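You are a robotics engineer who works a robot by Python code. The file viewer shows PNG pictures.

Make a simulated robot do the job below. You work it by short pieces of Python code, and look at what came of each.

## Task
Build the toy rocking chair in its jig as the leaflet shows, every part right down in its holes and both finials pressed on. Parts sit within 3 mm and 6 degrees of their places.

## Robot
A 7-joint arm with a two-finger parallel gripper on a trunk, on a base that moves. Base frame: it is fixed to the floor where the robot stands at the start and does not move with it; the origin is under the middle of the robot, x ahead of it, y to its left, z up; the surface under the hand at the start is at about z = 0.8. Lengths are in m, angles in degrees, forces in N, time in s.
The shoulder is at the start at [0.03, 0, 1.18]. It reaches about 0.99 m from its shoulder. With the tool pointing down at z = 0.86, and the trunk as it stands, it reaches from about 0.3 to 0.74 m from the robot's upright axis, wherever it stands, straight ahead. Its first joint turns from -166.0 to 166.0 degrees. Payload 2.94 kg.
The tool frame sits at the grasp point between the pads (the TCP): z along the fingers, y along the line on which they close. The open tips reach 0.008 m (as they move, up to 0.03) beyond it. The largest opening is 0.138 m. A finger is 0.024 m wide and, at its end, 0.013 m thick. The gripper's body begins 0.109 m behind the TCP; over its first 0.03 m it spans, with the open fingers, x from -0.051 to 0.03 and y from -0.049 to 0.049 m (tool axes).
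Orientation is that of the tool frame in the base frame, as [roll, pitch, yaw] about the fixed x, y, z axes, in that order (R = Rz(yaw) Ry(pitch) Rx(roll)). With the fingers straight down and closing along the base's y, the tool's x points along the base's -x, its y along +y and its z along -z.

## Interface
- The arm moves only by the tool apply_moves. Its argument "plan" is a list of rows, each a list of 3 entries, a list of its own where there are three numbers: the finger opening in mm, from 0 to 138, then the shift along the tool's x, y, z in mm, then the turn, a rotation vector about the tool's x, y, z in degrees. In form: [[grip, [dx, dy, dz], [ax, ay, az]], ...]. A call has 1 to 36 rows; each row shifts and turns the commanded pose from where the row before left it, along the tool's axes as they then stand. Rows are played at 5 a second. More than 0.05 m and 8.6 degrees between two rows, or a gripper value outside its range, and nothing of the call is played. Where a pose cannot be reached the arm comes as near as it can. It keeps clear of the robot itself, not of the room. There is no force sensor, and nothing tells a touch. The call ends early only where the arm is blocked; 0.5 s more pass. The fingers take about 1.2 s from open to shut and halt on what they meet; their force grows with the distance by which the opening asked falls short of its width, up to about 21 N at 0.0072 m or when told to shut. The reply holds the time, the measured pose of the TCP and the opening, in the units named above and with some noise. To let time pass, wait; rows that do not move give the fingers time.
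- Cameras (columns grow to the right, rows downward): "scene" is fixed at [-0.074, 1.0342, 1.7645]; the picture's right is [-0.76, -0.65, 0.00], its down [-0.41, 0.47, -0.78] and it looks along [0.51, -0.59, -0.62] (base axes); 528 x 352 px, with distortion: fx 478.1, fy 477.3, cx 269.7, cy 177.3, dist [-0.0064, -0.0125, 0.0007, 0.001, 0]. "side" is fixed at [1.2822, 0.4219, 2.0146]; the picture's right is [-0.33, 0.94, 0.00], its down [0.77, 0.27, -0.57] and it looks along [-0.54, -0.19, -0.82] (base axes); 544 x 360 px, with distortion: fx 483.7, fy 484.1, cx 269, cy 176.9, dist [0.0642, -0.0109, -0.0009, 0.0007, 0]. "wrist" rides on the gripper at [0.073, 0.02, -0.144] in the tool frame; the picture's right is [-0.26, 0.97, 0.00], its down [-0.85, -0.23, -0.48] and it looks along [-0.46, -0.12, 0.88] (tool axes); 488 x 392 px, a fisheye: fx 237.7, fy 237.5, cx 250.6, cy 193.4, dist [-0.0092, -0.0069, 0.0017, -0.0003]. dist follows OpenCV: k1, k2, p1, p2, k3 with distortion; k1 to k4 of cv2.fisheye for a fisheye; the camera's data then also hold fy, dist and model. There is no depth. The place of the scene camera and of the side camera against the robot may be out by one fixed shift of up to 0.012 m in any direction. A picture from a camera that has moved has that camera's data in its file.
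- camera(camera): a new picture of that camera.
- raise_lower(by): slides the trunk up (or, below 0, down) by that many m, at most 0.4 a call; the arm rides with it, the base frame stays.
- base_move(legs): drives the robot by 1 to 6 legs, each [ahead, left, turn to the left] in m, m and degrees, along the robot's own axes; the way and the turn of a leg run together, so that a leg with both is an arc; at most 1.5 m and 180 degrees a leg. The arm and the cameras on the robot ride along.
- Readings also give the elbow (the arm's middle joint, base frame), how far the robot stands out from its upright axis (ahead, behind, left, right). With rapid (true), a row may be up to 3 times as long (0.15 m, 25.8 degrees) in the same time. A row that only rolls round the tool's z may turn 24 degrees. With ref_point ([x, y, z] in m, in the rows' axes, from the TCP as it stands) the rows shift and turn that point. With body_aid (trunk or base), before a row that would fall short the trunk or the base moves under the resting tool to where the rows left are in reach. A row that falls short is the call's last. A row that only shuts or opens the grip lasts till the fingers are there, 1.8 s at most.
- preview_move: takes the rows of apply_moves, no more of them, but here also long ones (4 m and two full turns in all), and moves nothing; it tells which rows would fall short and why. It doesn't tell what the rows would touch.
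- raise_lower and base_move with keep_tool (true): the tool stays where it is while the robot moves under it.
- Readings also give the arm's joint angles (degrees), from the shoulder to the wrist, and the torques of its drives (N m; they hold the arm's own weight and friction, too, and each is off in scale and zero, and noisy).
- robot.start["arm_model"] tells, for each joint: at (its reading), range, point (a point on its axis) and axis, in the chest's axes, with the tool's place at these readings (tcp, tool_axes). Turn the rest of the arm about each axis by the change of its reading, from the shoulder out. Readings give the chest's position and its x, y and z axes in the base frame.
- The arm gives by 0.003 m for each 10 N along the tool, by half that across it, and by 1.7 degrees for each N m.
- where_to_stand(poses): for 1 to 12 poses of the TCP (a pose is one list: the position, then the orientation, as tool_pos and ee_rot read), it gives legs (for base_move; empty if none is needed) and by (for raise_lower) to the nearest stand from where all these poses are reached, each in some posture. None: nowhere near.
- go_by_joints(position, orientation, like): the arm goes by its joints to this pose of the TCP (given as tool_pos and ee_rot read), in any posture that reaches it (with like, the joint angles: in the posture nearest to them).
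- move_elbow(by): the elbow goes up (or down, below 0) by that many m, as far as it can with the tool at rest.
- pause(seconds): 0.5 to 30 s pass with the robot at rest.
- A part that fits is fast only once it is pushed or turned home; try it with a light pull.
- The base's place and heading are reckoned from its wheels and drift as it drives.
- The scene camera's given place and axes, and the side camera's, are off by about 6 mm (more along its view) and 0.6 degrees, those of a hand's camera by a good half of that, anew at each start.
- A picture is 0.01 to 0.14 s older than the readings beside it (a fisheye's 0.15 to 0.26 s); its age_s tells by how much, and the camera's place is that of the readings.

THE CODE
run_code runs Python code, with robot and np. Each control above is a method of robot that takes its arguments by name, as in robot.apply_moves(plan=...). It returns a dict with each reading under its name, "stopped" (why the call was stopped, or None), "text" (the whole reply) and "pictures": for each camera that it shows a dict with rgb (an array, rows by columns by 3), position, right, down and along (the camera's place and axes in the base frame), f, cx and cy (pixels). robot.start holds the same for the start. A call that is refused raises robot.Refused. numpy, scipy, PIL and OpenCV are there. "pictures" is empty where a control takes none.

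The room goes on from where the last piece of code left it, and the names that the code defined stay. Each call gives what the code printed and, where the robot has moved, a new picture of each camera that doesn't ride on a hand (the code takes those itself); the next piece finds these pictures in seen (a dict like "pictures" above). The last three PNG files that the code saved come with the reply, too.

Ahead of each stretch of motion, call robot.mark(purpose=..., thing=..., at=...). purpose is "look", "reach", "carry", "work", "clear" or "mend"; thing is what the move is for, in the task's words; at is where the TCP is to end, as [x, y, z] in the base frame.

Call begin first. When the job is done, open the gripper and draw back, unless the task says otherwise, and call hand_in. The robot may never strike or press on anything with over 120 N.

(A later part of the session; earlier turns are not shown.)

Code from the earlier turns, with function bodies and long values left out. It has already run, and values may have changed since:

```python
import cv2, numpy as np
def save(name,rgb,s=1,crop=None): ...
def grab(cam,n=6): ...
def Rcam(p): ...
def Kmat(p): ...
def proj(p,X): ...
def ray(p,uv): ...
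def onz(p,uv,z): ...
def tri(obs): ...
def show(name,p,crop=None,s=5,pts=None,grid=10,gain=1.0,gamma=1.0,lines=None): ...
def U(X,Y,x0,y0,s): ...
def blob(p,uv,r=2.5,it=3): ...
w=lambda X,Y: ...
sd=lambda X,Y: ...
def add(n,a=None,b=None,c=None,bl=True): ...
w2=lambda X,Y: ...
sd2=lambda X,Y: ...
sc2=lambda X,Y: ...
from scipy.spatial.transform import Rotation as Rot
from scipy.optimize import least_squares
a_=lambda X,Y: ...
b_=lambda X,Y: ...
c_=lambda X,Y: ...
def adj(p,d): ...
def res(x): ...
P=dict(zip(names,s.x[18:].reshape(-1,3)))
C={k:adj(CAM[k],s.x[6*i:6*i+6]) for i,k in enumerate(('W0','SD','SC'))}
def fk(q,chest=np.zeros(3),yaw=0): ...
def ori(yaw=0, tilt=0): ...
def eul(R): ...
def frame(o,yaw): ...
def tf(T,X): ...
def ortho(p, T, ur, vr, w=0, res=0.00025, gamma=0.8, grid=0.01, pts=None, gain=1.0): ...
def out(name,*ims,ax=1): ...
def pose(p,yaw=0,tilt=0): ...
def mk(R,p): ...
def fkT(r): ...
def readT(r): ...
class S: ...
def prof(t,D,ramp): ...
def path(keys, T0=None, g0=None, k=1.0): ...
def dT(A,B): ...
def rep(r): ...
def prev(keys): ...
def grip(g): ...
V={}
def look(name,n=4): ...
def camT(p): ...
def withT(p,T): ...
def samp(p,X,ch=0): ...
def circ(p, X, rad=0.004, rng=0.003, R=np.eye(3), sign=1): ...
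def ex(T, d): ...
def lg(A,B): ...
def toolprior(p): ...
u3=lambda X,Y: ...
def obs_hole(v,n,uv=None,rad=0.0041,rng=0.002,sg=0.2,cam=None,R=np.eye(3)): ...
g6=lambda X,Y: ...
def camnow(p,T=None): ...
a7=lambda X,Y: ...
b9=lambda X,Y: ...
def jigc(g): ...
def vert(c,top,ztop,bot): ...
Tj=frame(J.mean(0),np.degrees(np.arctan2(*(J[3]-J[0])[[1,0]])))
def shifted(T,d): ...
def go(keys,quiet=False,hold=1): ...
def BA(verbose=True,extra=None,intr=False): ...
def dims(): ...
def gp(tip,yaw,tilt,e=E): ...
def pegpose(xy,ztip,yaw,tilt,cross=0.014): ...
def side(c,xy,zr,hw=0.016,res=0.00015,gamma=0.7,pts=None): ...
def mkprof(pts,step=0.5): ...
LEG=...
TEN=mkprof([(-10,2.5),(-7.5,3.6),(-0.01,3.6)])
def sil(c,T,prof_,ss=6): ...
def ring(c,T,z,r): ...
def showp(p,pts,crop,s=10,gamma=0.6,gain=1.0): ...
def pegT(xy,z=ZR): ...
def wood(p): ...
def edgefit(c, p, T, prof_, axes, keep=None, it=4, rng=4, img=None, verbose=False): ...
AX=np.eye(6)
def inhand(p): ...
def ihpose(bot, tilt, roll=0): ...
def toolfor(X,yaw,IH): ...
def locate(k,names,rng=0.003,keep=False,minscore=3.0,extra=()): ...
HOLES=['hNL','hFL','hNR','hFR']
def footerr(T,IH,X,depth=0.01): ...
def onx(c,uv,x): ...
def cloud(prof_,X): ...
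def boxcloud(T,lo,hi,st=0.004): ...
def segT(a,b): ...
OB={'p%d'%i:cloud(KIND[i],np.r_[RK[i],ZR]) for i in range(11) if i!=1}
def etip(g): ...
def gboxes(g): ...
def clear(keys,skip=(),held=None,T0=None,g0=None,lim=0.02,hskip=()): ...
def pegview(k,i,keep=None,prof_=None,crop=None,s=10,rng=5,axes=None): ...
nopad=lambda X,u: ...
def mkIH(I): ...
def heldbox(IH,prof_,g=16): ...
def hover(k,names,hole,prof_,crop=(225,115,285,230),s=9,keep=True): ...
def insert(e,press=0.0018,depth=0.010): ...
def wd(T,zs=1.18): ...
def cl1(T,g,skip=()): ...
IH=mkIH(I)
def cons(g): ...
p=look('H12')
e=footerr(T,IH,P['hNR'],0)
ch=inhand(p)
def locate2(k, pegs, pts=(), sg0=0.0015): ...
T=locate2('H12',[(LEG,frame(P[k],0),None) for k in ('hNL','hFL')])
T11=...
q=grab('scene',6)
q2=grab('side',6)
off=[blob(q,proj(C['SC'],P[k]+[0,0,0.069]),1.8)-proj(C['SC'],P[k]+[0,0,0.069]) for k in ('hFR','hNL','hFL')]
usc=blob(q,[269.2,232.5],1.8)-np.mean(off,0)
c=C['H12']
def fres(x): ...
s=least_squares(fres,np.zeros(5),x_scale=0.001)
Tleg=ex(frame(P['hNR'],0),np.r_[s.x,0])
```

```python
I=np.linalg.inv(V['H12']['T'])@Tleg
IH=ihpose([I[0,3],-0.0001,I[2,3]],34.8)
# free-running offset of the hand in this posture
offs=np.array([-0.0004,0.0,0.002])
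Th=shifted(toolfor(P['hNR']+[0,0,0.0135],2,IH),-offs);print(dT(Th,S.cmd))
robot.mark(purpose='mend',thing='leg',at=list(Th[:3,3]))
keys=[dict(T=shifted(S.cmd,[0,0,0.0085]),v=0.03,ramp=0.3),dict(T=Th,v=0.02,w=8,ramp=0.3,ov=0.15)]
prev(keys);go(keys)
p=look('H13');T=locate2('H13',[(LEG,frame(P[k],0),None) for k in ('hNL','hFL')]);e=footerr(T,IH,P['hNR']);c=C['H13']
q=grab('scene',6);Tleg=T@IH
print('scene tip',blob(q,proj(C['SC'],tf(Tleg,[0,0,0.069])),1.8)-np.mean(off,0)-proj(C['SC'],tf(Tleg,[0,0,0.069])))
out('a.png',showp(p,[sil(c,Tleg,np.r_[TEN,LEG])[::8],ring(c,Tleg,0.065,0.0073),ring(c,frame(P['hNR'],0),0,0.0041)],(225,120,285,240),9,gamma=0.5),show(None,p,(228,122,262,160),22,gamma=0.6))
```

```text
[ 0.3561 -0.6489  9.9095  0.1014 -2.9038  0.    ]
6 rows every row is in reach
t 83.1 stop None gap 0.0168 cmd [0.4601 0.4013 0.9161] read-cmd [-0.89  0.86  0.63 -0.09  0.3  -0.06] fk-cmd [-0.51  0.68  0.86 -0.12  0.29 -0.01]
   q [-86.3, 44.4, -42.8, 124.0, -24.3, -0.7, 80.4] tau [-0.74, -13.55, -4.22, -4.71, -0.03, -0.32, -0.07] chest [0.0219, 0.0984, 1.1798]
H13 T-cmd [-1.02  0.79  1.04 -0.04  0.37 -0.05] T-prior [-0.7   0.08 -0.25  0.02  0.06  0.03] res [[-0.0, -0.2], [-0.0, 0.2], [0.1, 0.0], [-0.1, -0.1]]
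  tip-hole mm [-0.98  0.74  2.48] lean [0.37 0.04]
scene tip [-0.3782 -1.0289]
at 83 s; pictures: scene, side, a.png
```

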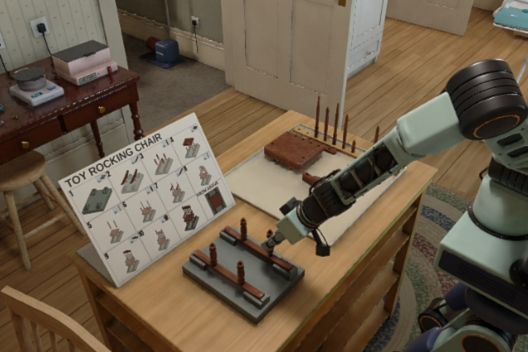

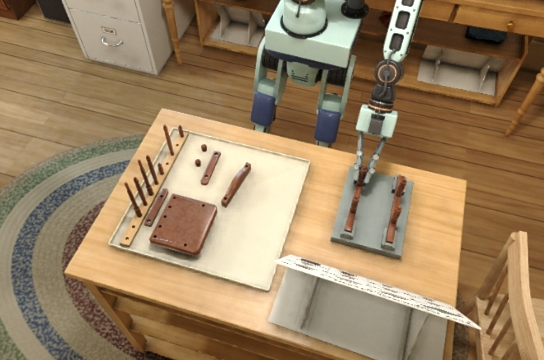

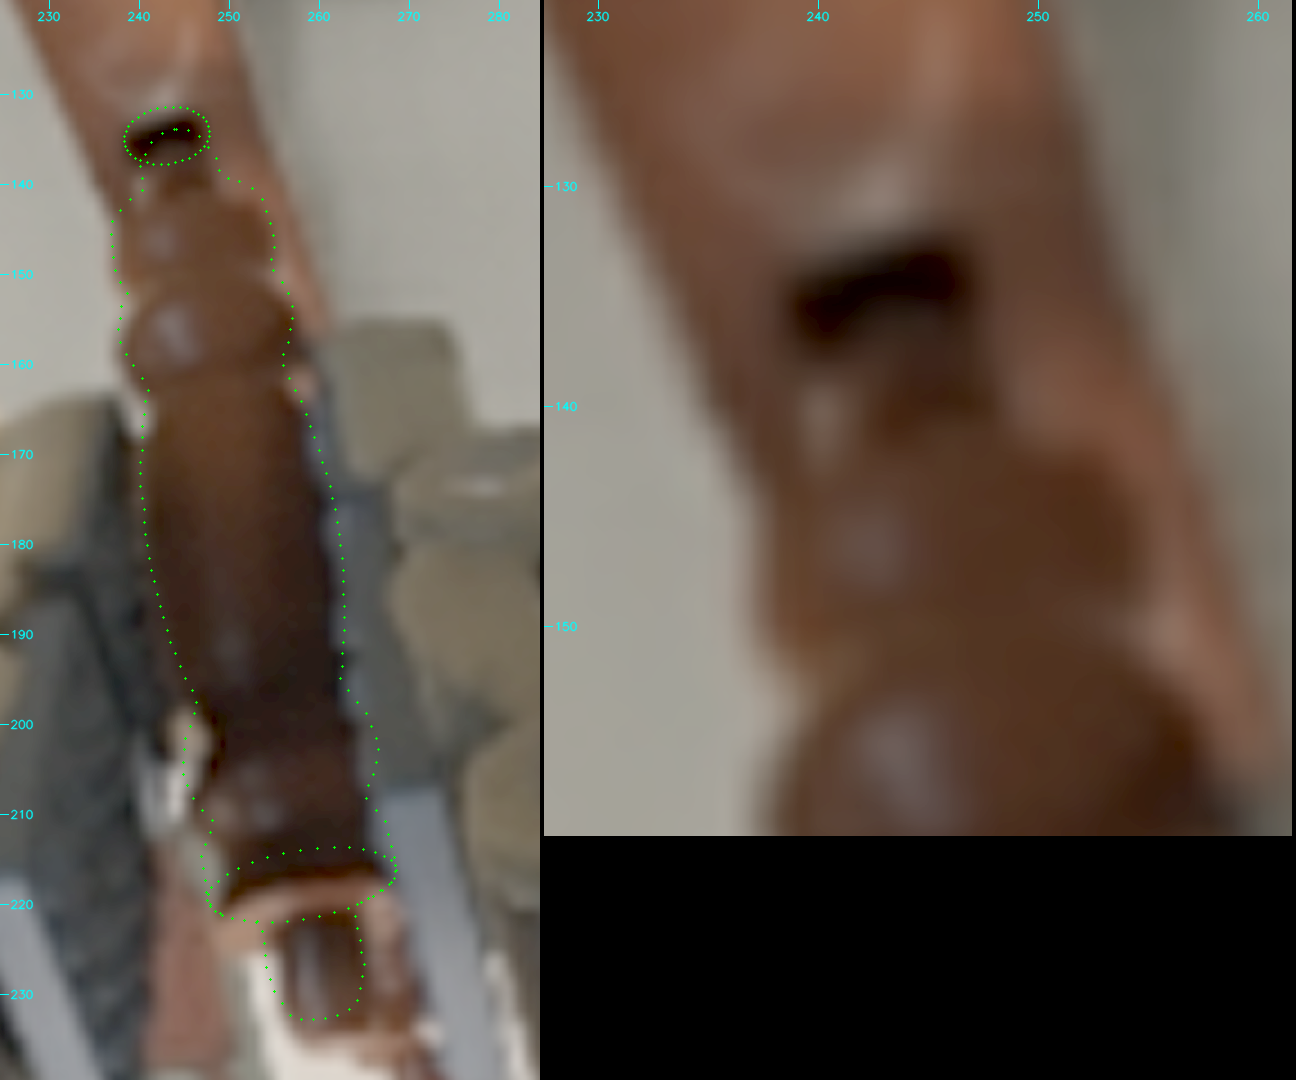

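```python
usc=blob(q,proj(C['SC'],tf(Tleg,[0,0,0.069]))+[-0.4,-0.3],1.8)-np.mean(off,0)
def fres(x):
    T=ex(frame(P['hNR'],0),np.r_[x,0])
    return np.r_[(proj(c,tf(T,[0,0,0.075]))-[260.9,233.4])/0.5,(proj(c,tf(T,[-0.0073,0,0.065]))-[258.6,217.6])/[1.5,0.5],(proj(c,tf(T,[-0.0073,0,0]))-[245.5,141.4])/[1.5,0.6],(proj(c,tf(T,[0,0,0.011]))[0]-247.7)/0.3,(proj(c,tf(T,[-0.003,0,-0.01]))-[244.0,135.5])/[0.6,0.5],(proj(C['SC'],tf(T,[0,0,0.069]))-usc)/0.25]
s=least_squares(fres,np.zeros(5),x_scale=0.001);print(s.x*[1000,1000,1000,57.3,57.3],s.fun,np.sqrt(np.diag(np.linalg.inv(s.jac.T@s.jac)))*[1000,1000,1000,57.3,57.3])
Tleg=ex(frame(P['hNR'],0),np.r_[s.x,0]);print('tip',(tf(Tleg,[0,0,-0.01])-P['hNR'])*1000,'in hand',np.linalg.inv(V['H13']['T'])@Tleg)
q2=grab('side',6)
out('c.png',showp(V['H13'],[sil(c,Tleg,np.r_[TEN,LEG])[::8],ring(c,Tleg,0.065,0.0073),ring(c,frame(P['hNR'],0),0,0.0041)],(225,120,285,240),9,gamma=0.5),showp(q,[sil(C['SC'],Tleg,np.r_[TEN,LEG])[::4]],(255,222,285,268),22),showp(q2,[sil(C['SD'],Tleg,np.r_[TEN,LEG])[::4]],(346,155,376,200),22))
```

```text
[ 0.1458  0.7447 13.7638  0.0861  1.0001] [-0.1813  1.4997 -1.1218 -0.9804 -0.8402  0.0172  0.4384 -0.4283 -0.0814 -0.6794  0.9488] [0.6711 0.2451 0.4203 0.3194 0.569 ]
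tip [-0.0288  0.7597  3.7653] in hand [[-0.8143 -0.0292 -0.5797  0.0179]
 [-0.034   0.9994 -0.0026 -0.0001]
 [ 0.5794  0.0176 -0.8148  0.0438]
 [ 0.      0.      0.      1.    ]]
at 83 s; pictures: c.png
```

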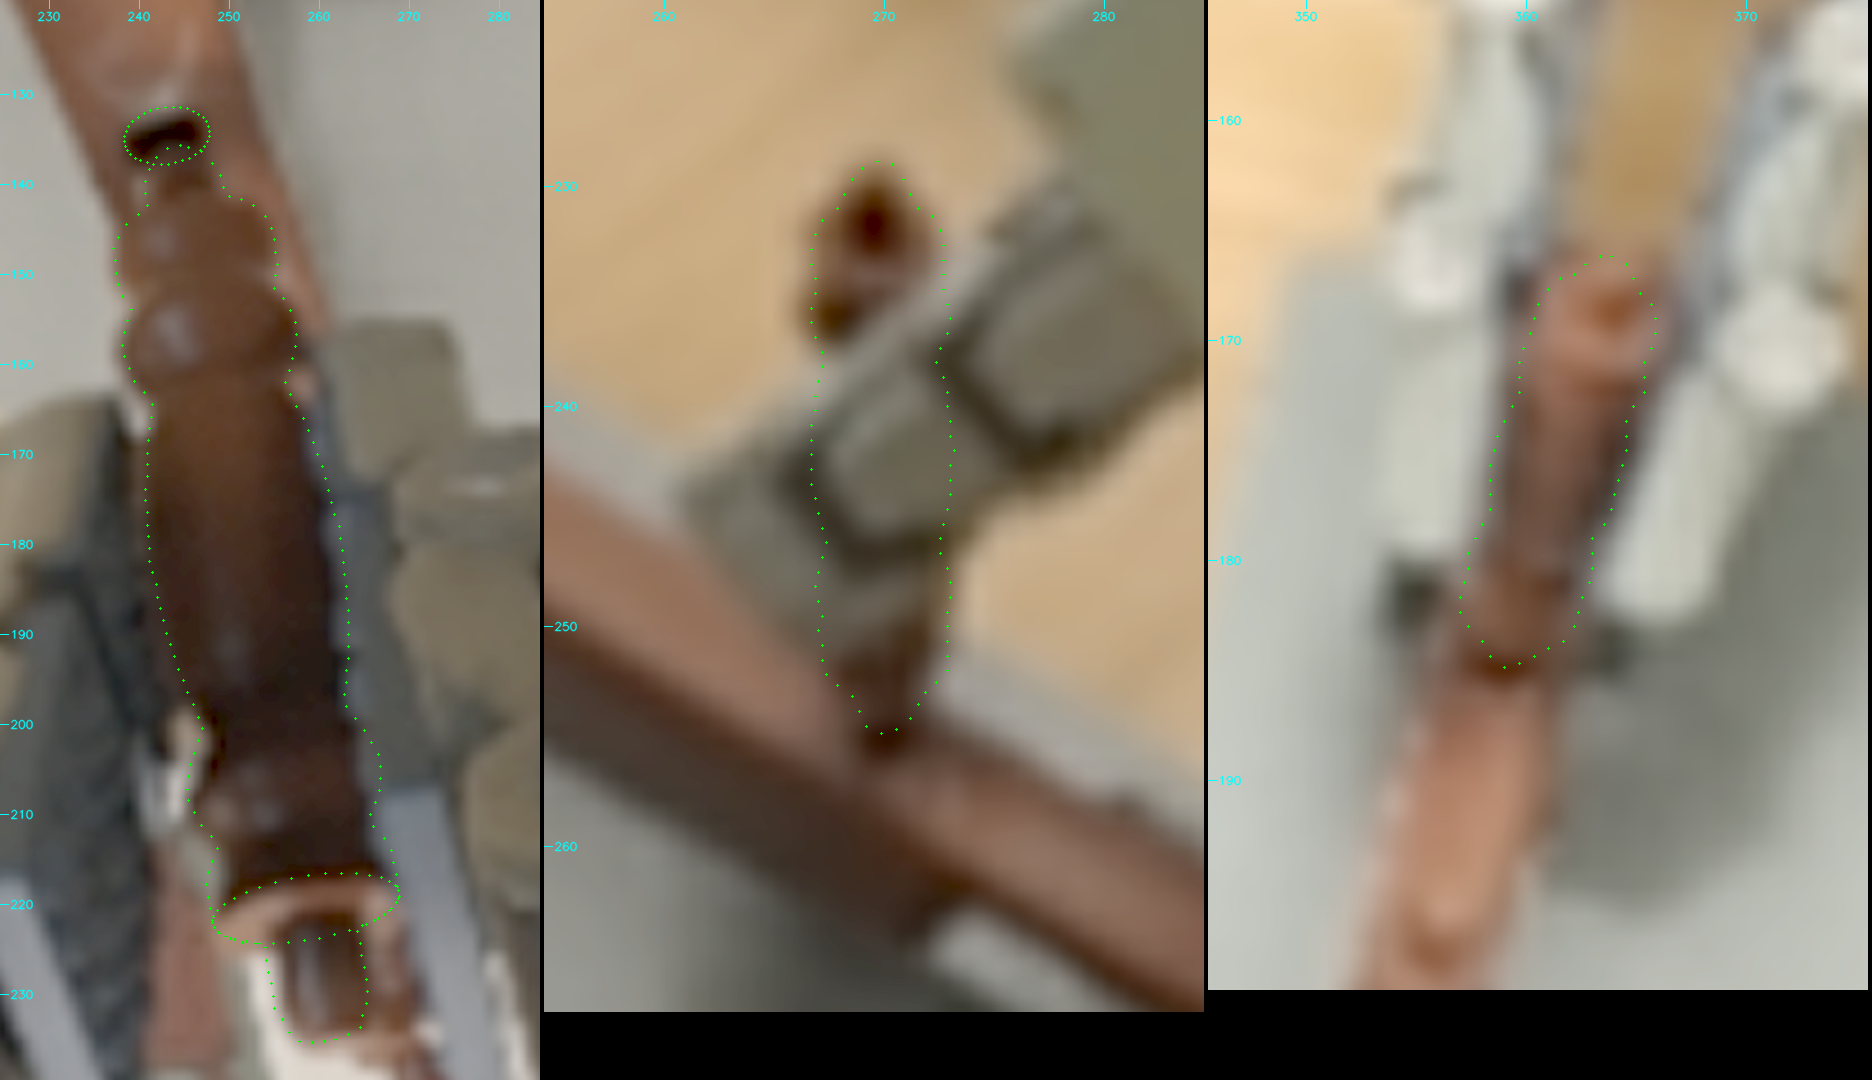

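```python
def about(T,X,rv,d=(0,0,0)):
    R=Rot.from_rotvec(np.radians(rv)).as_matrix();return mk(R@T[:3,:3],R@(T[:3,3]-X)+X+np.array(d))
IH=np.linalg.inv(V['H13']['T'])@Tleg
T1=about(S.cmd,P['hNR']+[0,0,0.003],[0,-0.8,0],[0,-0.0008,-0.001]);T2=shifted(T1,[0,0,-0.0058])
go([dict(T=T1,v=0.02,w=6,ramp=0.2),dict(T=T2,v=0.015,ramp=0.2,ov=0.1)])
p=look('H14');T=locate2('H14',[(LEG,frame(P[k],0),None) for k in ('hNL','hFL')]);e=footerr(T,IH,P['hNR']);c=C['H14']
out('a.png',showp(p,[sil(c,T@IH,np.r_[TEN,LEG])[::8],ring(c,T@IH,0.065,0.0073)],(225,120,285,240),8,gamma=0.5))
```

```text
t 84.4 stop None gap 0.0168 cmd [0.4593 0.4005 0.9091] read-cmd [-0.41 -0.14  0.96  0.02  0.2   0.  ] fk-cmd [-0.7   0.56  1.48  0.07  0.17 -0.01]
   q [-88.1, 46.6, -44.3, 124.6, -23.1, -2.8, 81.2] tau [0.05, -14.09, -4.43, -4.66, -0.17, -0.23, -0.15] chest [0.0219, 0.0983, 1.1798]
H14 T-cmd [-0.75 -0.31  1.69  0.05  0.04 -0.05] T-prior [-0.29 -0.28 -0.   -0.01 -0.08  0.02] res [[-0.1, -0.1], [0.0, -0.1], [0.1, 0.3], [0.0, -0.0]]
  tip-hole mm [ 0.56 -1.05 -2.31] lean [-0.12 -0.18]
at 84 s; pictures: scene, side, a.png
```

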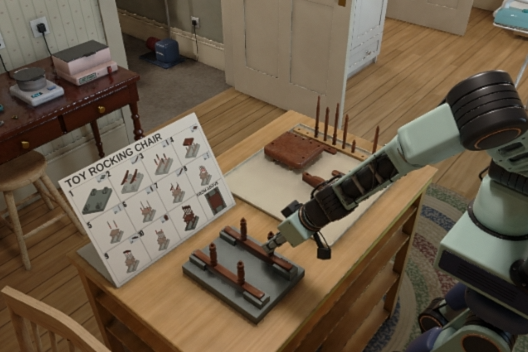

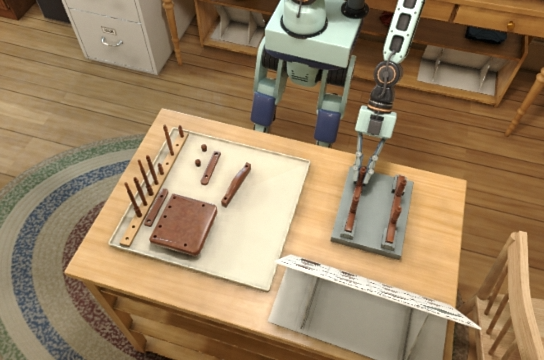

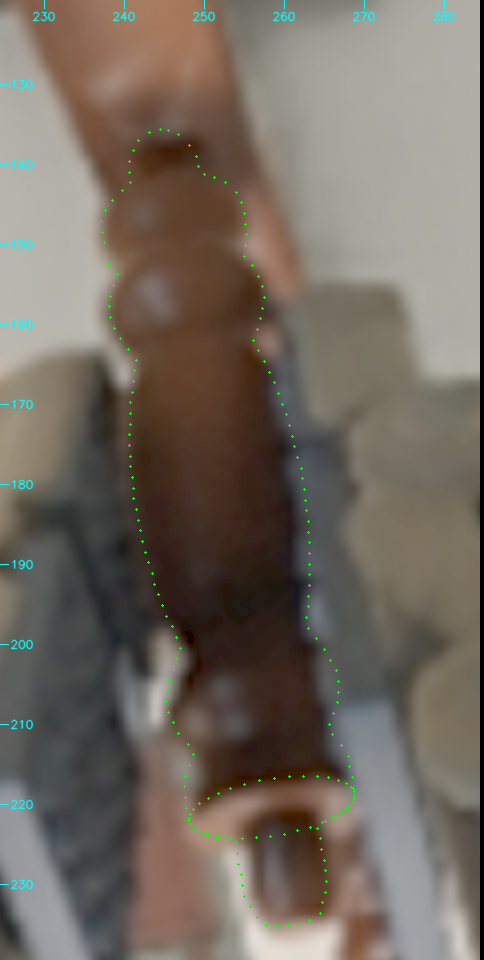

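```python
robot.mark(purpose='carry',thing='leg',at=list(S.cmd[:3,3]-[0,0,0.009]))
go([dict(T=shifted(S.cmd,[-0.0003,0.0004,-0.0092]),v=0.015,ramp=0.2)])
p=look('H15');T=locate2('H15',[(LEG,frame(P[k],0),None) for k in ('hNL','hFL')]);e=footerr(T,IH,P['hNR'],0);c=C['H15']
out('a.png',showp(p,[sil(c,frame(P['hNR'],0),LEG)[::8],ring(c,frame(P['hNR'],0),0.065,0.0073)],(225,120,285,240),8,gamma=0.5))
```

```text
t 85.7 stop None gap 0.0168 cmd [0.459  0.4009 0.8999] read-cmd [-1.81  0.86  2.86  0.19  0.11  0.02] fk-cmd [-2.07  0.99  1.57  0.16  0.03  0.13]
   q [-88.5, 48.4, -44.3, 124.6, -22.2, -4.2, 81.6] tau [-0.79, -12.59, -3.87, -3.01, -0.05, 0.05, -0.08] chest [0.0218, 0.0983, 1.1798]
H15 T-cmd [-1.43  0.23  2.34  0.18 -0.03  0.09] T-prior [ 0.22 -0.34 -0.54  0.   -0.02  0.  ] res [[0.0, -0.0], [-0.1, -0.0], [0.0, 0.1], [0.0, -0.0]]
  tip-hole mm [-0.39 -0.01 -0.84] lean [-0.2  -0.31]
at 86 s; pictures: scene, side, a.png
```

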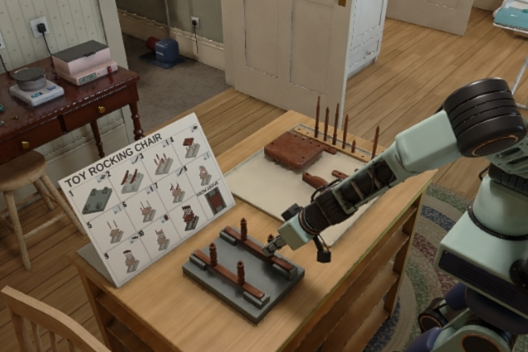

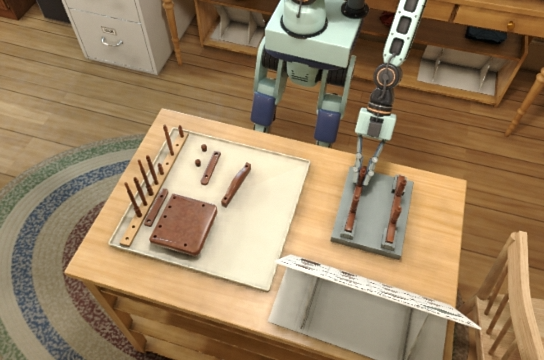

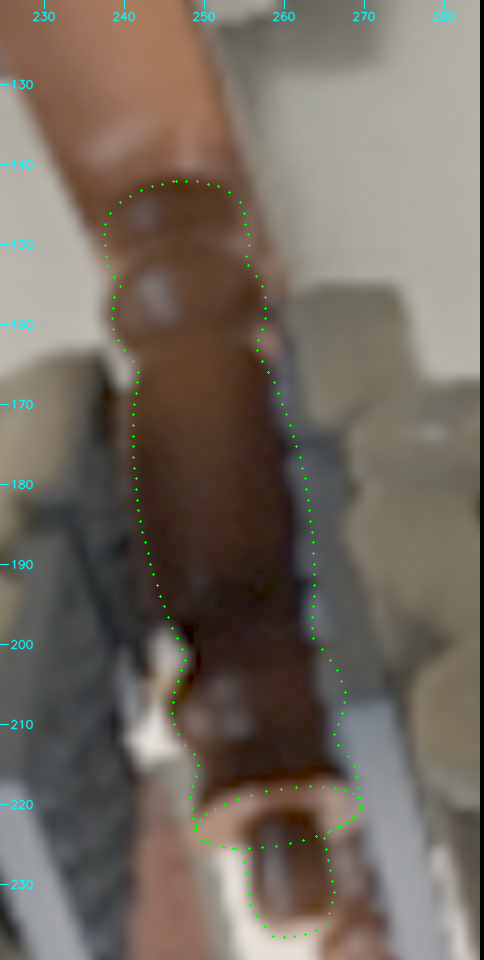

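```python
robot.mark(purpose='clear',thing='leg',at=list(S.cmd[:3,3]+[-0.04,0,0.06]))
grip(34)
OB['legNR']=cloud(LEG,P['hNR'])
p=look('H16');T=locate2('H16',[(LEG,frame(P[k],0),None) for k in ('hNL','hFL')]);c=C['H16']
im0=showp(p,[sil(c,frame(P['hNR'],0),LEG)[::8]],(225,120,285,245),6,gamma=0.5)
Ts=frame(P['s3'],np.degrees(np.arctan2(*(P['s5']-P['s1']+P['s7']-P['s6'])[[1,0]])));print(Ts)
def vplane(T,axis,val):
    # vertical plane of frame T: picture right = the other horizontal axis, up = z
    if axis==0: return T@mk(np.array([[0,-1,0],[0,0,1],[-1,0,0]]).T,[val,0,0])
    return T@mk(np.array([[-1,0,0],[0,0,1],[0,1,0]]).T,[0,val,0])
out('a.png',*[ortho(C[k],vplane(Ts,0,-0.075),(-0.14,0.025),(-0.05,0.012),res=0.00018,gamma=0.6,grid=0.005) for k in ('W6','L1','L1a')],ax=0)
out('b.png',*[ortho(C[k],vplane(Ts,1,0.128),(-0.09,0.09),(-0.06,0.012),res=0.00018,gamma=0.6,grid=0.005) for k in ('W8','H1','H11')],ax=0)
out('c.png',im0,ortho(C['L3'],Ts,(-0.085,0.085),(-0.02,0.135),res=0.0002,gamma=0.7))
```

```text
t 86.3 stop None gap 0.0335 cmd [0.459  0.4009 0.8999] read-cmd [-2.31  0.96  0.26  0.02  0.1   0.2 ] fk-cmd [-1.8   1.05  0.46  0.03  0.1   0.05]
   q [-88.3, 48.5, -44.1, 124.4, -22.2, -4.0, 81.6] tau [-0.45, -13.92, -5.03, -4.23, 0.01, -0.25, -0.07] chest [0.0217, 0.0984, 1.1797]
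H16 T-cmd [-1.61  0.17  0.98  0.03  0.1   0.08] T-prior [ 0.03 -0.51  0.16  0.02 -0.01  0.02] res [[-0.0, -0.2], [-0.0, 0.1], [0.1, 0.2], [-0.0, -0.1]]
[[ 0.9993 -0.0377  0.      0.7419]
 [ 0.0377  0.9993  0.     -0.0791]
 [ 0.      0.      1.      0.8485]
 [ 0.      0.      0.      1.    ]]
at 86 s; pictures: scene, side, a.png, b.png, c.png
```

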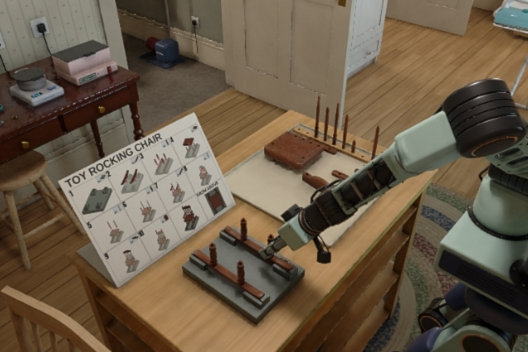

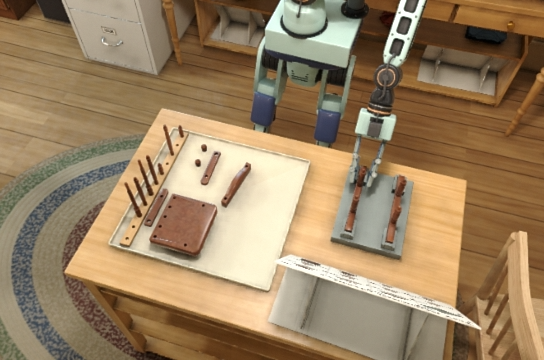

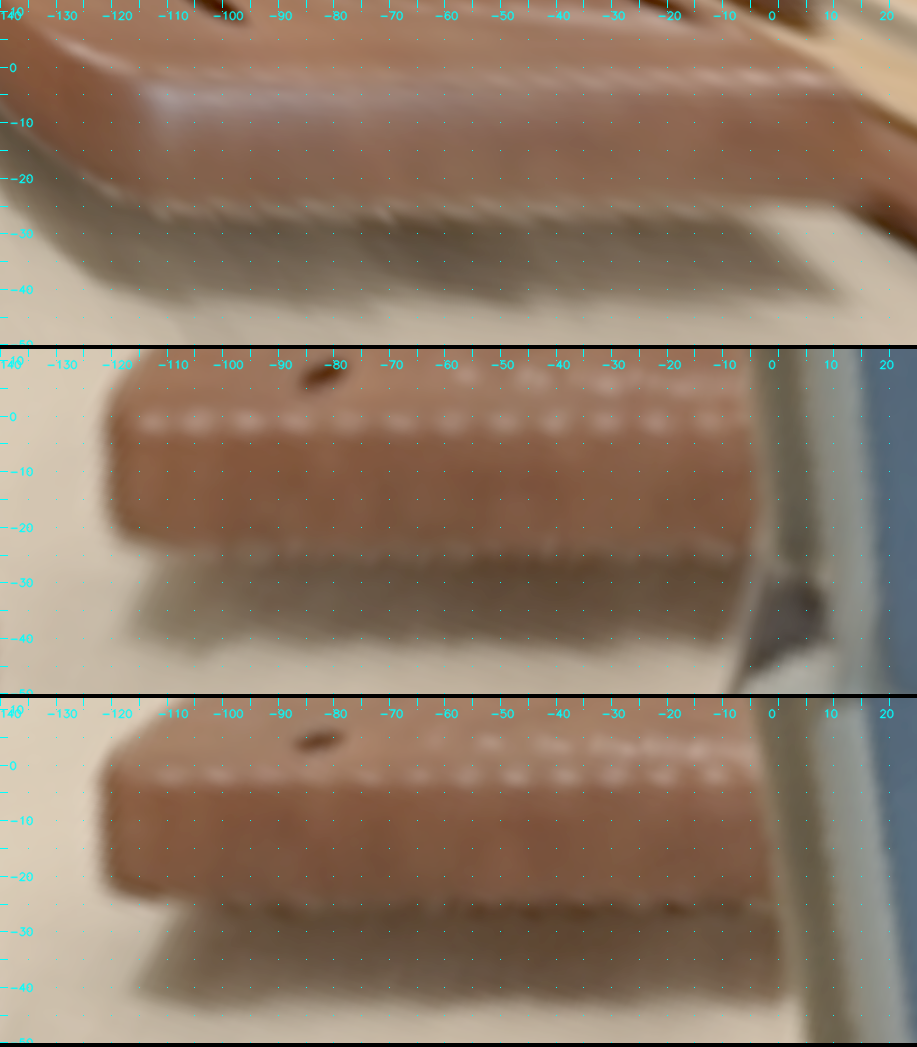

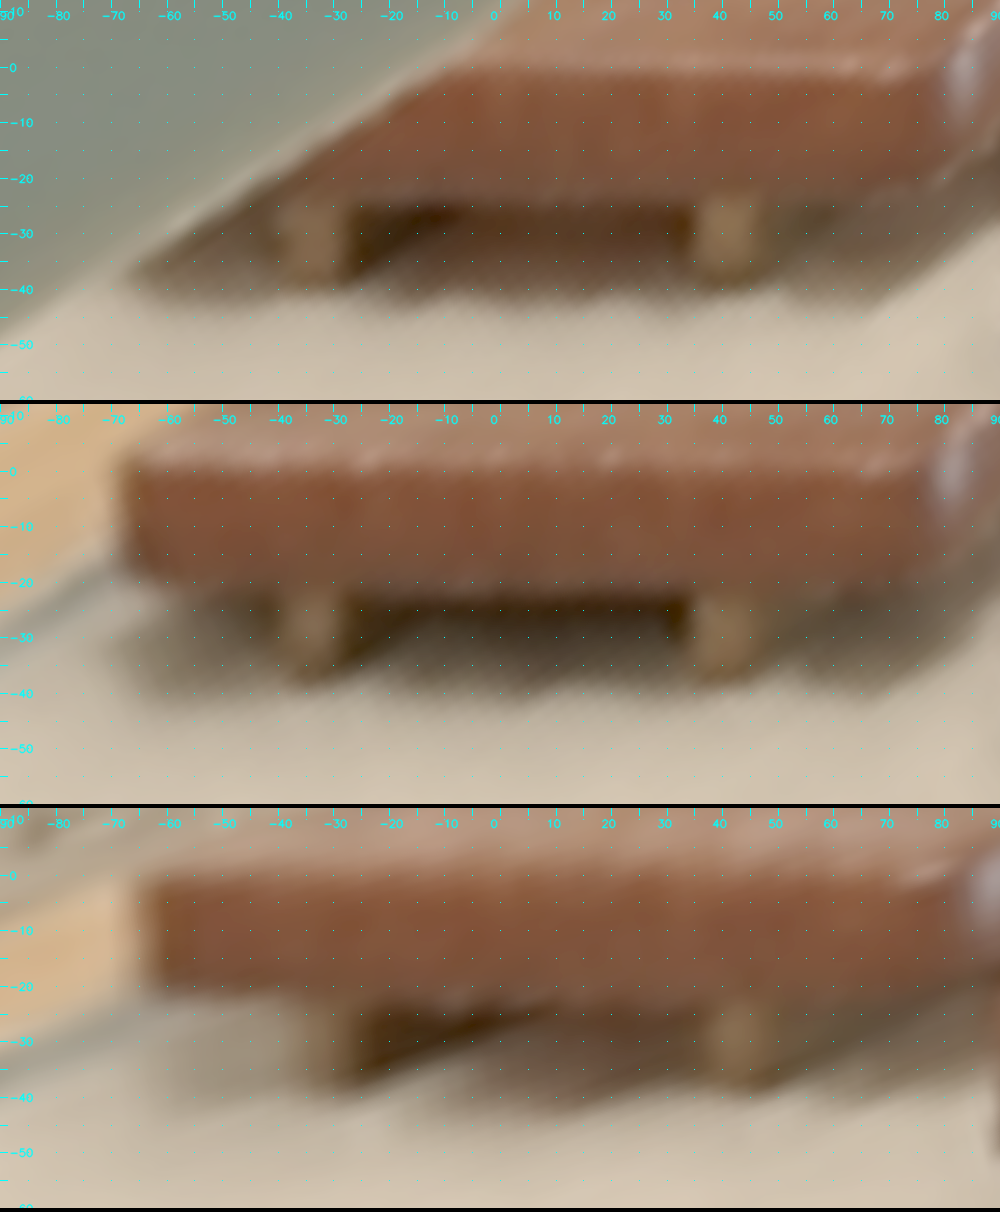

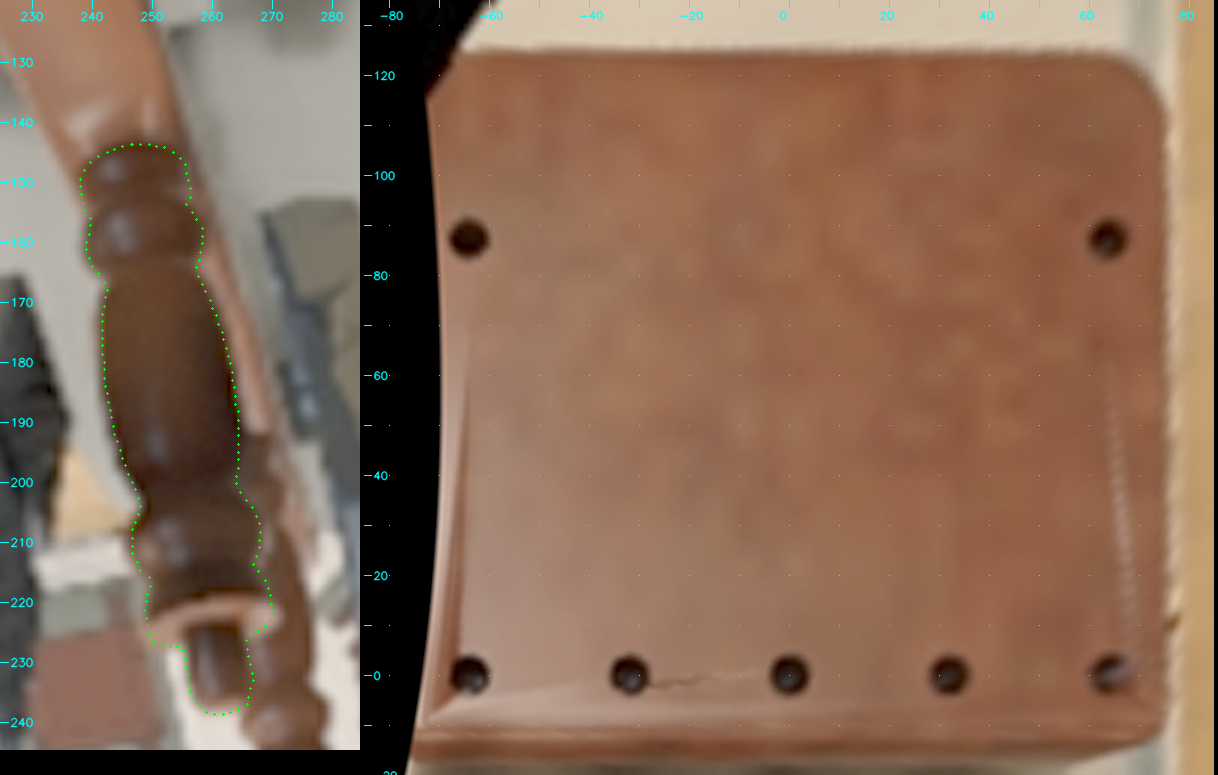

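```python
Tf=lambda x:mk(np.array([[0,0,1],[0,-1,0],[1,0,0]]).T,[x,0,0])
out('a.png',*[ortho(inhand(V[k]),Tf(x),(-0.12,0.04),(-0.06,0.06),res=0.00018,gamma=0.6,grid=0.005) for k,x in (('L3',0.012),('W2',0.012))])
q2=grab('side',8);Tt=V['H16']['T']
out('b.png',ortho(C['SD']|{'rgb':q2['rgb']},Tt@Tf(-0.012),(-0.2,0.04),(-0.07,0.1),res=0.0002,gamma=1.3,grid=0.005))
```

```text
at 86 s; pictures: a.png, b.png
```

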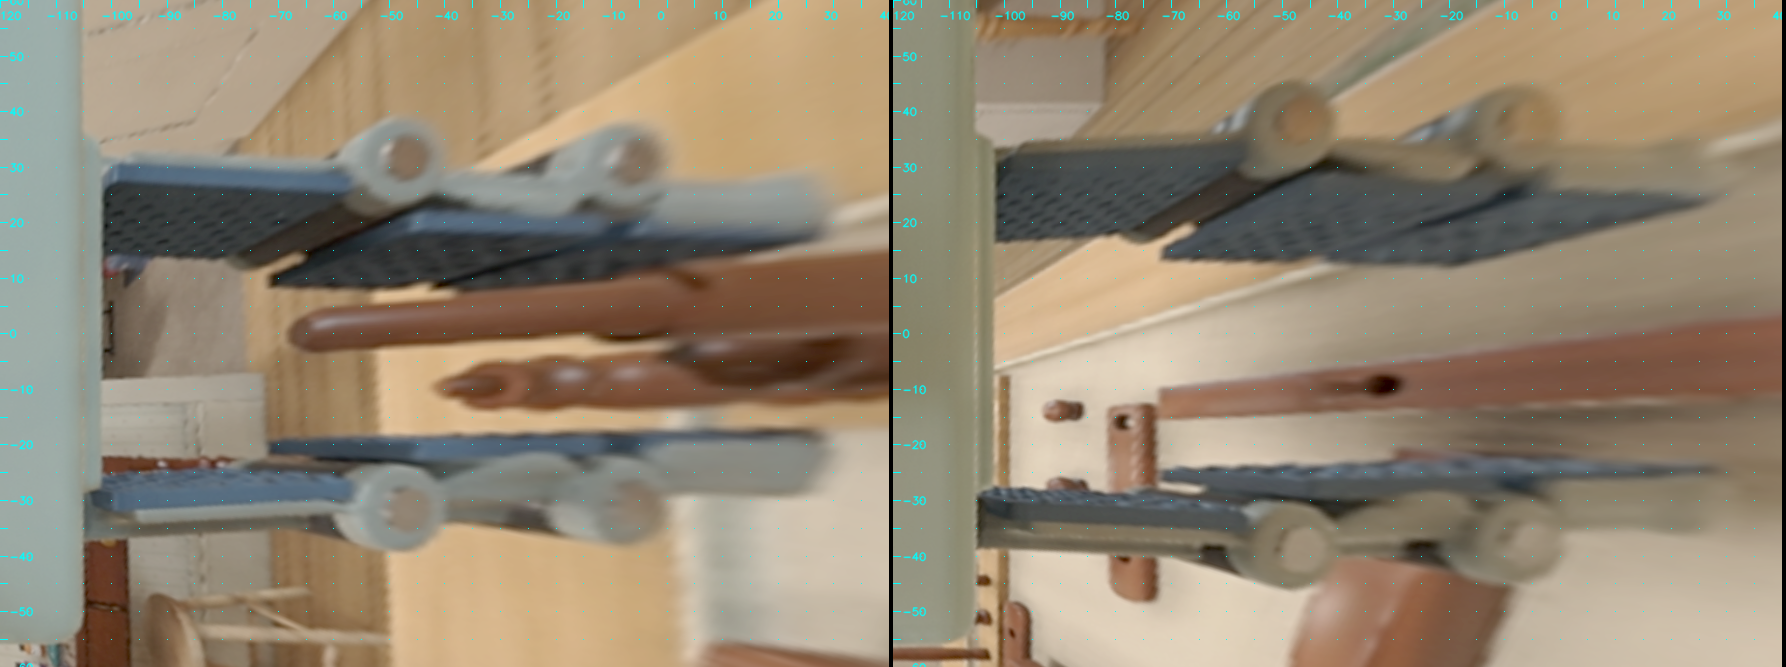

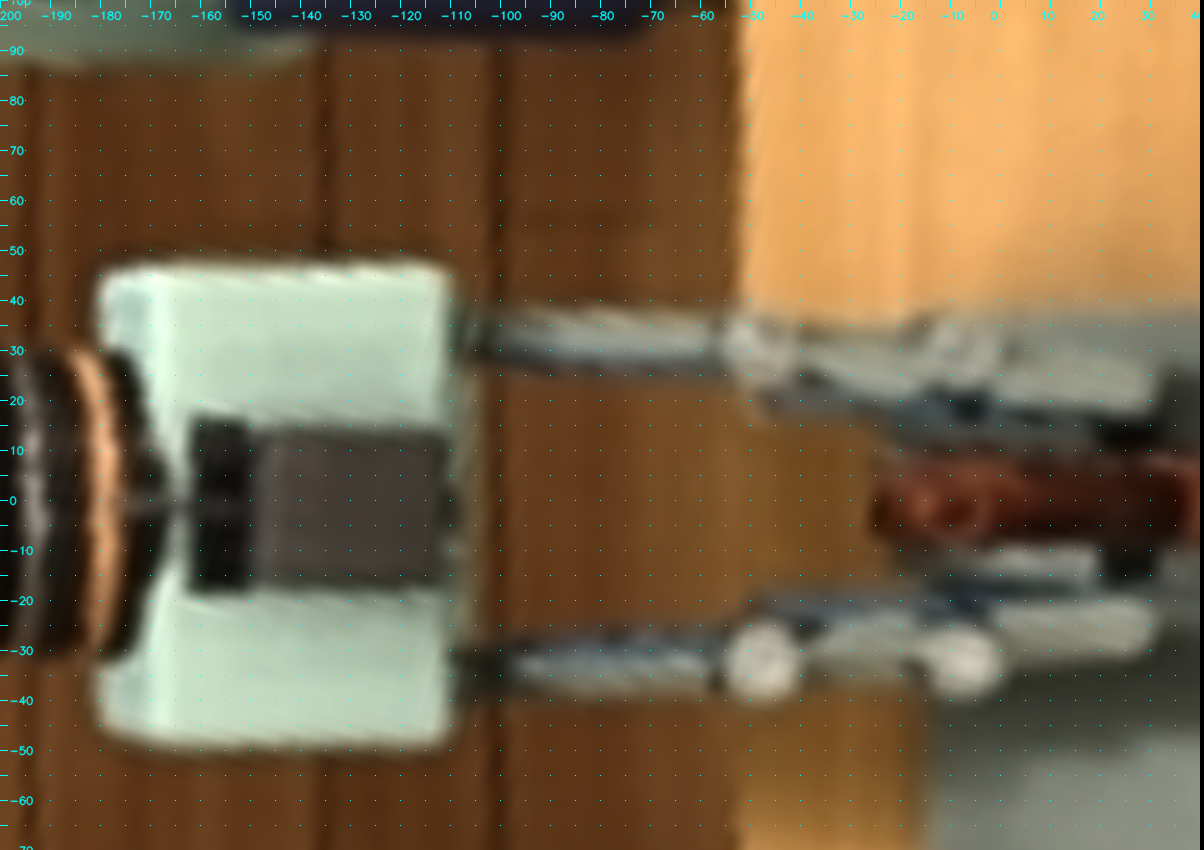

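```python
def hR(psi,al):
    a,s=np.radians([al,psi]);z=np.array([np.cos(a)*np.cos(s),np.cos(a)*np.sin(s),-np.sin(a)]);x=np.array([-np.sin(s),np.cos(s),0]);return np.array([x,np.cross(z,x),z]).T
def hpose(tip,psi,al,e=0.0288): R=hR(psi,al);return mk(R,np.array(tip)-R[:,2]*e)
psiS=np.degrees(np.arctan2(Ts[1,0],Ts[0,0]));ZT=0.8065
OB['seat']=boxcloud(Ts,[-0.076,-0.012,-0.0245],[0.076,0.125,0]);OB['arm2']=boxcloud(segT(P['a2b'],P['a2s']),[-0.056,-0.01,-0.008],[0.066,0.01,0])
def gboxes(g):
    e=etip(g)-0.0285;h=g/2000;Bx=[((-0.024,-0.028,-0.118),(0.024,0.028,-0.109)),((-0.031,-0.05,-0.19),(0.031,0.05,-0.114)),((-0.052,-0.02,-0.18),(-0.03,0.02,-0.116)),((0.03,0.0,-0.18),(0.1,0.04,-0.137)),((-0.042,-0.042,-0.32),(0.042,0.042,-0.19))]
    for s in (1,-1):
        def b(x,y0,y1,z0,z1): return ((-x,min(s*y0,s*y1),z0),(x,max(s*y0,s*y1),z1))
        Bx+=[b(0.012,h,h+0.013,-0.045+e,0.0285+e),b(0.014,h+0.005,h+0.0215,-0.014+e,0.0+e),b(0.012,h+0.005,h+0.019,-0.04+e,-0.014+e),b(0.015,h+0.005,h+0.0225,-0.057+e,-0.04+e)]
        for k in range(4):
            y=h+0.008+(0.027-h-0.008)*(k+0.5)/4;z0=-0.056+e+(-0.115+0.056-e)*k/4;Bx.append(b(0.013,y-0.002,y+0.013,z0+(-0.059-e)/4,z0))
    return np.array(Bx)
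tipP=tf(Ts,[-0.076-0.022,0.057,0]);tipP[2]=0.8362+0.008
Tp=hpose(tipP,psiS,13.5)
T1=shifted(S.cmd,[-0.02,0,0.075])
keys=[dict(T=T1,v=0.15),dict(T=shifted(Tp,[-0.015,0,0.075]),g=36,ov=0.4),dict(T=Tp,v=0.1,ov=0.6)]
b=clear(keys,lim=0.03)
def ik(T,q0,chest=(0.022,0.098,1.18),w=0.02):
    f=lambda q:np.r_[lg(mk(*fk(q,np.array(chest))[1::-1]),T)*[1,1,1,.3,.3,.3]*100,w*(q-q0)/10]
    return least_squares(f,np.array(q0,float)).x
q=np.array(S.r['joint angles'])
for i,T in enumerate(path(keys)[1]):
    q=ik(T,q)
    if i%3==0: print(i,np.round(q),fk(q,np.array([0.022,0.098,1.18]))[2][3])
```

```text
22 rows; clear mm (row, box): {'rockR': (15.7, 0, 5), 'legNR': (9.1, 0, 5), 'arm1': (5.4, 21, 15), 'table': (6.4, 21, 14), 'seat': (22.2, 21, 5), 'fin1': (20.9, 21, 1), 'fin2': (28.5, 21, 1)} would fall short: row 9, 10, 11 (row 9: joint 4 at its end (1 is at the shoulder); short by 0.005 m and 1.0 degrees; another posture of the arm reaches the last pose; with body_aid the robot looks for a place from which the rows are in reach)
0 [-88.  48. -44. 124. -22.  -4.  81.] [0.0843 0.3818 1.4018]
3 [-94.  36. -49. 128. -25.   4.  79.] [0.0618 0.3313 1.4562]
6 [-90.  41. -58. 141. -17. -23.  83.] [0.0789 0.3479 1.44  ]
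9 [-67.  50. -52. 148. -14. -57.  91.] [0.1893 0.353  1.3966]
12 [-41.  61. -45. 145. -13. -83. 102.] [0.3132 0.2951 1.3339]
15 [-21.  68. -39. 135. -11. -94. 116.] [0.382  0.1986 1.2883]
18 [-11.  76. -33. 123.  -7. -95. 121.] [0.4051 0.1501 1.2382]
21 [-10.  81. -31. 119.  -5. -95. 120.] [0.4094 0.1442 1.2098]
at 86 s; pictures: scene, side
```

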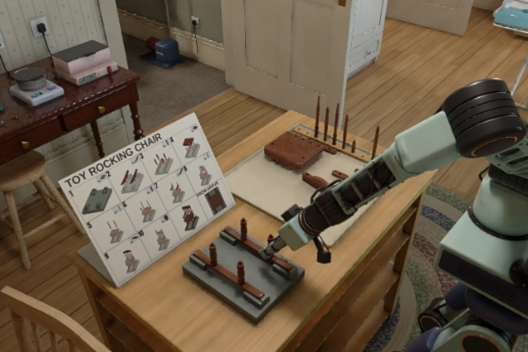

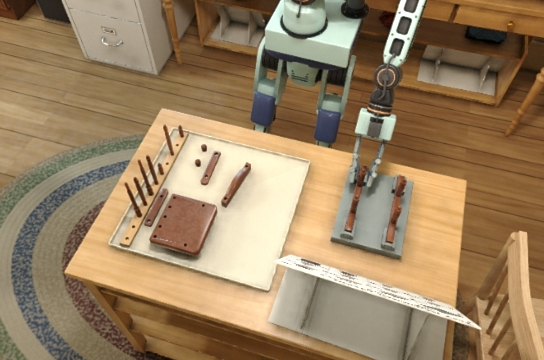

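```python
def mid(A,B_,s,p=None):
    T=ex(A,lg(B_,A)*s)
    if p is not None: T[:3,3]=p
    return T
T2=shifted(Tp,[-0.01,0,0.075])
keys=[dict(T=T1,v=0.15),dict(T=mid(T1,T2,0.5,[0.60,0.2,0.97]),g=36,ov=0.4),dict(T=T2,ov=0.5),dict(T=Tp,v=0.1,ov=0.6)]
b=clear(keys,lim=0.03)
q=np.array(S.r['joint angles'])
for i,T in enumerate(path(keys)[1]):
    q=ik(T,q)
    if i%3==0: print(i,np.round(q),fk(q,np.array([0.022,0.098,1.18]))[2][3])
Ta=hpose(tf(Ts,[-0.056,0.057,0.11]),psiS,0);Tb=hpose(tf(Tj,[0,-0.056,0.135]),92,0)
for i,T in enumerate(path([dict(T=Ta),dict(T=Tb)],T0=Tp)[1]):
    q=ik(T,q)
    if i%2==0: print(i,np.round(q),fk(q,np.array([0.022,0.098,1.18]))[2][[3,5]].ravel())
```

```text
22 rows; clear mm (row, box): {'rockR': (15.7, 0, 5), 'legNR': (9.1, 0, 5), 'arm1': (5.4, 21, 15), 'seat': (22.2, 21, 5), 'table': (6.4, 21, 14), 'fin1': (20.9, 21, 1), 'fin2': (28.5, 21, 1)} every row is in reach
0 [-88.  48. -44. 124. -22.  -4.  82.] [0.0843 0.3818 1.4018]
3 [-94.  36. -49. 128. -25.   4.  79.] [0.0626 0.3312 1.4562]
6 [-85.  40. -55. 136. -20. -20.  82.] [0.1033 0.3384 1.4452]
9 [-61.  46. -51. 137. -19. -46.  90.] [0.2094 0.3236 1.4148]
12 [-39.  55. -44. 136. -16. -71. 101.] [0.3078 0.2746 1.3648]
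15 [-19.  65. -37. 132. -13. -90. 113.] [0.3786 0.1868 1.3074]
18 [ -9.  75. -31. 123.  -9. -95. 118.] [0.4053 0.1358 1.2476]
21 [ -8.  79. -29. 119.  -7. -95. 117.] [0.4102 0.1301 1.2179]
0 [ -8.  79. -29. 119.  -7. -95. 117.] [ 0.41    0.1301  1.22    0.3506 -0.0369  0.9163]
2 [ -8.  74. -30. 119.  -5. -98. 118.] [ 0.4054  0.1304  1.2493  0.3685 -0.0362  0.9419]
4 [  -8.   71.  -30.  119.   -4. -100.  118.] [ 0.4013  0.1305  1.2678  0.3831 -0.0357  0.9584]
6 [  -9.   72.  -31.  119.   -7. -102.  118.] [ 0.4016  0.1337  1.2655  0.379  -0.0366  0.9587]
8 [ -12.   74.  -34.  121.  -17. -111.  118.] [ 0.402   0.1508  1.2539  0.3715 -0.0392  0.9596]
10 [ -16.   76.  -38.  119.  -26. -118.  117.] [ 0.4     0.1751  1.2412  0.3804 -0.0358  0.9605]
12 [ -21.   78.  -41.  117.  -35. -123.  116.] [ 0.3939  0.2047  1.2301  0.4044 -0.0219  0.9615]
14 [ -26.   79.  -43.  112.  -42. -126.  116.] [0.3833 0.2369 1.2213 0.4403 0.0059 0.9624]
16 [ -32.   81.  -45.  105.  -48. -127.  116.] [0.3693 0.268  1.2144 0.4841 0.0502 0.9633]
18 [ -36.   82.  -46.   98.  -53. -127.  118.] [0.3572 0.2898 1.2089 0.5214 0.098  0.9641]
at 86 s; pictures: scene, side
```

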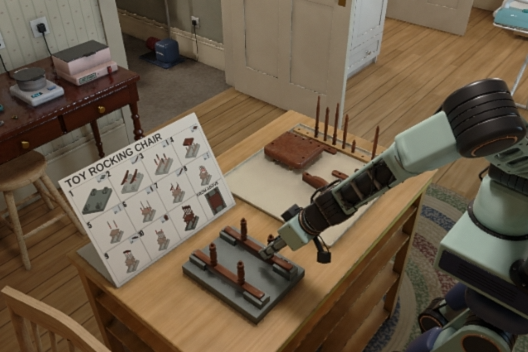

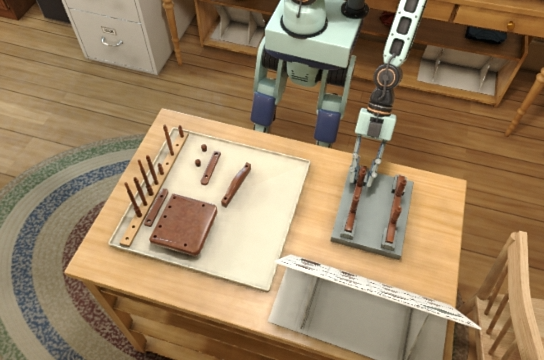

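```python
def rows_of(Tlist,g=None,T0=None):
    T=S.cmd if T0 is None else T0;rows=[]
    for Tn in Tlist:
        rows.append([float(S.grip if g is None else g),[float(x) for x in T[:3,:3].T@(Tn[:3,3]-T[:3,3])*1000],[float(x) for x in np.degrees(Rot.from_matrix(T[:3,:3].T@Tn[:3,:3]).as_rotvec())]]);T=Tn
    return rows
L_=path(keys)[1][1::2]+[Tp]+path([dict(T=Ta),dict(T=Tb),dict(T=shifted(Tb,[0,0,-0.03]))],T0=Tp)[1][1::2]
print(len(L_),robot.preview_move(plan=rows_of(L_))['text'])
def swivels(T,chest=(0.022,0.098,1.18),q0=None):
    outp=[]
    for q3 in range(-60,91,15):
        q=np.array(q0,float);q[2]=q3;q[0]=q0[0]+(q3-q0[2])
        f=lambda q:np.r_[lg(mk(*fk(q,np.array(chest))[1::-1]),T)*[1,1,1,.3,.3,.3]*100,0.1*(q[2]-q3)]
        s=least_squares(f,q);print(np.round(s.x),np.round(fk(s.x,np.array(chest))[2][3],2),round(s.cost,3))
swivels(shifted(Tb,[0,0,-0.03]),q0=[-36,82,-46,98,-53,-127,118])
```

```text
23 every row is in reach
[ -46.   99.  -60.   94.  -24. -137.  135.] [0.32 0.33 1.11] 0.0
[ -36.   86.  -45.   94.  -50. -127.  117.] [0.36 0.29 1.18] 0.0
[ -25.   77.  -30.   94.  -68. -115.  109.] [0.38 0.23 1.23] 0.0
[ -13.   73.  -15.   94.  -81. -102.  105.] [0.4  0.17 1.26] 0.0
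[ -0.  71.  -0.  94. -91. -90. 104.] [0.4  0.1  1.26] 0.0
[  12.   73.   15.   94. -102.  -78.  106.] [0.4  0.03 1.26] 0.0
[  24.   77.   30.   94. -115.  -66.  110.] [ 0.39 -0.03  1.23] 0.0
[  35.   86.   45.   94. -133.  -54.  119.] [ 0.36 -0.09  1.18] 0.0
[  45.   99.   60.   94. -159.  -45.  137.] [ 0.32 -0.13  1.11] 0.0
[ 127.  214.   75.   95. -297. -119. -166.] [0.21 0.25 0.89] 0.0
[-139.  235.   90.  288. -567.   58.  -12.] [ 0.25 -0.12  0.98] 0.0
at 86 s; pictures: scene, side
```

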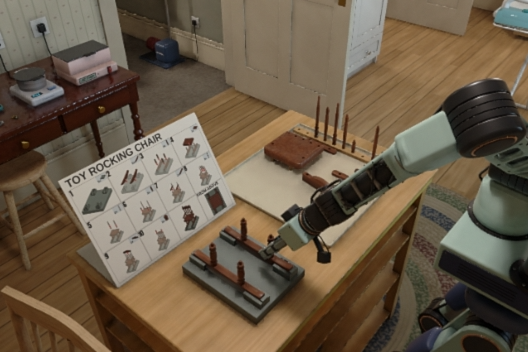

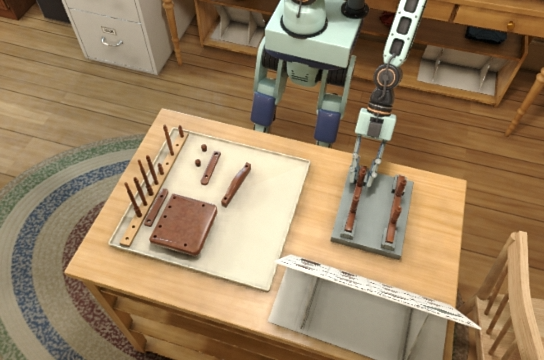

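```python
Tp=shifted(Tp,[-0.004,0,0.006])
keys=[dict(T=T1,v=0.15),dict(T=mid(T1,T2,0.5,[0.60,0.2,0.97]),g=36,ov=0.4),dict(T=T2,ov=0.5),dict(T=Tp,v=0.08,ov=0.5)]
robot.mark(purpose='reach',thing='seat',at=list(Tp[:3,3]+[0.045,0,-0.014]))
go(keys)
p=look('S1');c=C['S1']=camnow(p)
def boxlines(T,lo,hi,n=12):
    L=[];cs=np.array([[x,y,z] for x in (lo[0],hi[0]) for y in (lo[1],hi[1]) for z in (lo[2],hi[2])])
    for i in range(8):
        for j in range(i+1,8):
            if (cs[i]!=cs[j]).sum()==1: L.append(tf(T,np.linspace(cs[i],cs[j],n)))
    return L
SL=lambda T:boxlines(T,[-0.076,-0.012,-0.0245],[0.076,0.125,0])
show('a.png',p,None,3,lines=[proj(c,l) for l in SL(Ts)],pts=[proj(c,P[n]) for n in P if n[0] in 'sar' and n[1] not in 'AB'],grid=20,gamma=0.8)
show('b.png',grab('scene',4),(250,100,420,240),8,gamma=0.7)
```

```text
t 91.3 stop None gap 0.0351 cmd [ 0.6098 -0.0269  0.8569] read-cmd [-1.19  1.03 -0.02 -0.2   0.09  0.14] fk-cmd [-0.99  0.93  0.17 -0.07  0.12  0.13]
   q [-7.9, 78.6, -29.3, 120.0, -7.2, -95.3, 117.1] tau [-0.44, -16.95, -4.02, -1.88, 0.62, -1.58, -0.09] chest [0.0221, 0.0985, 1.1817]
at 91 s; pictures: scene, side, a.png, b.png
```

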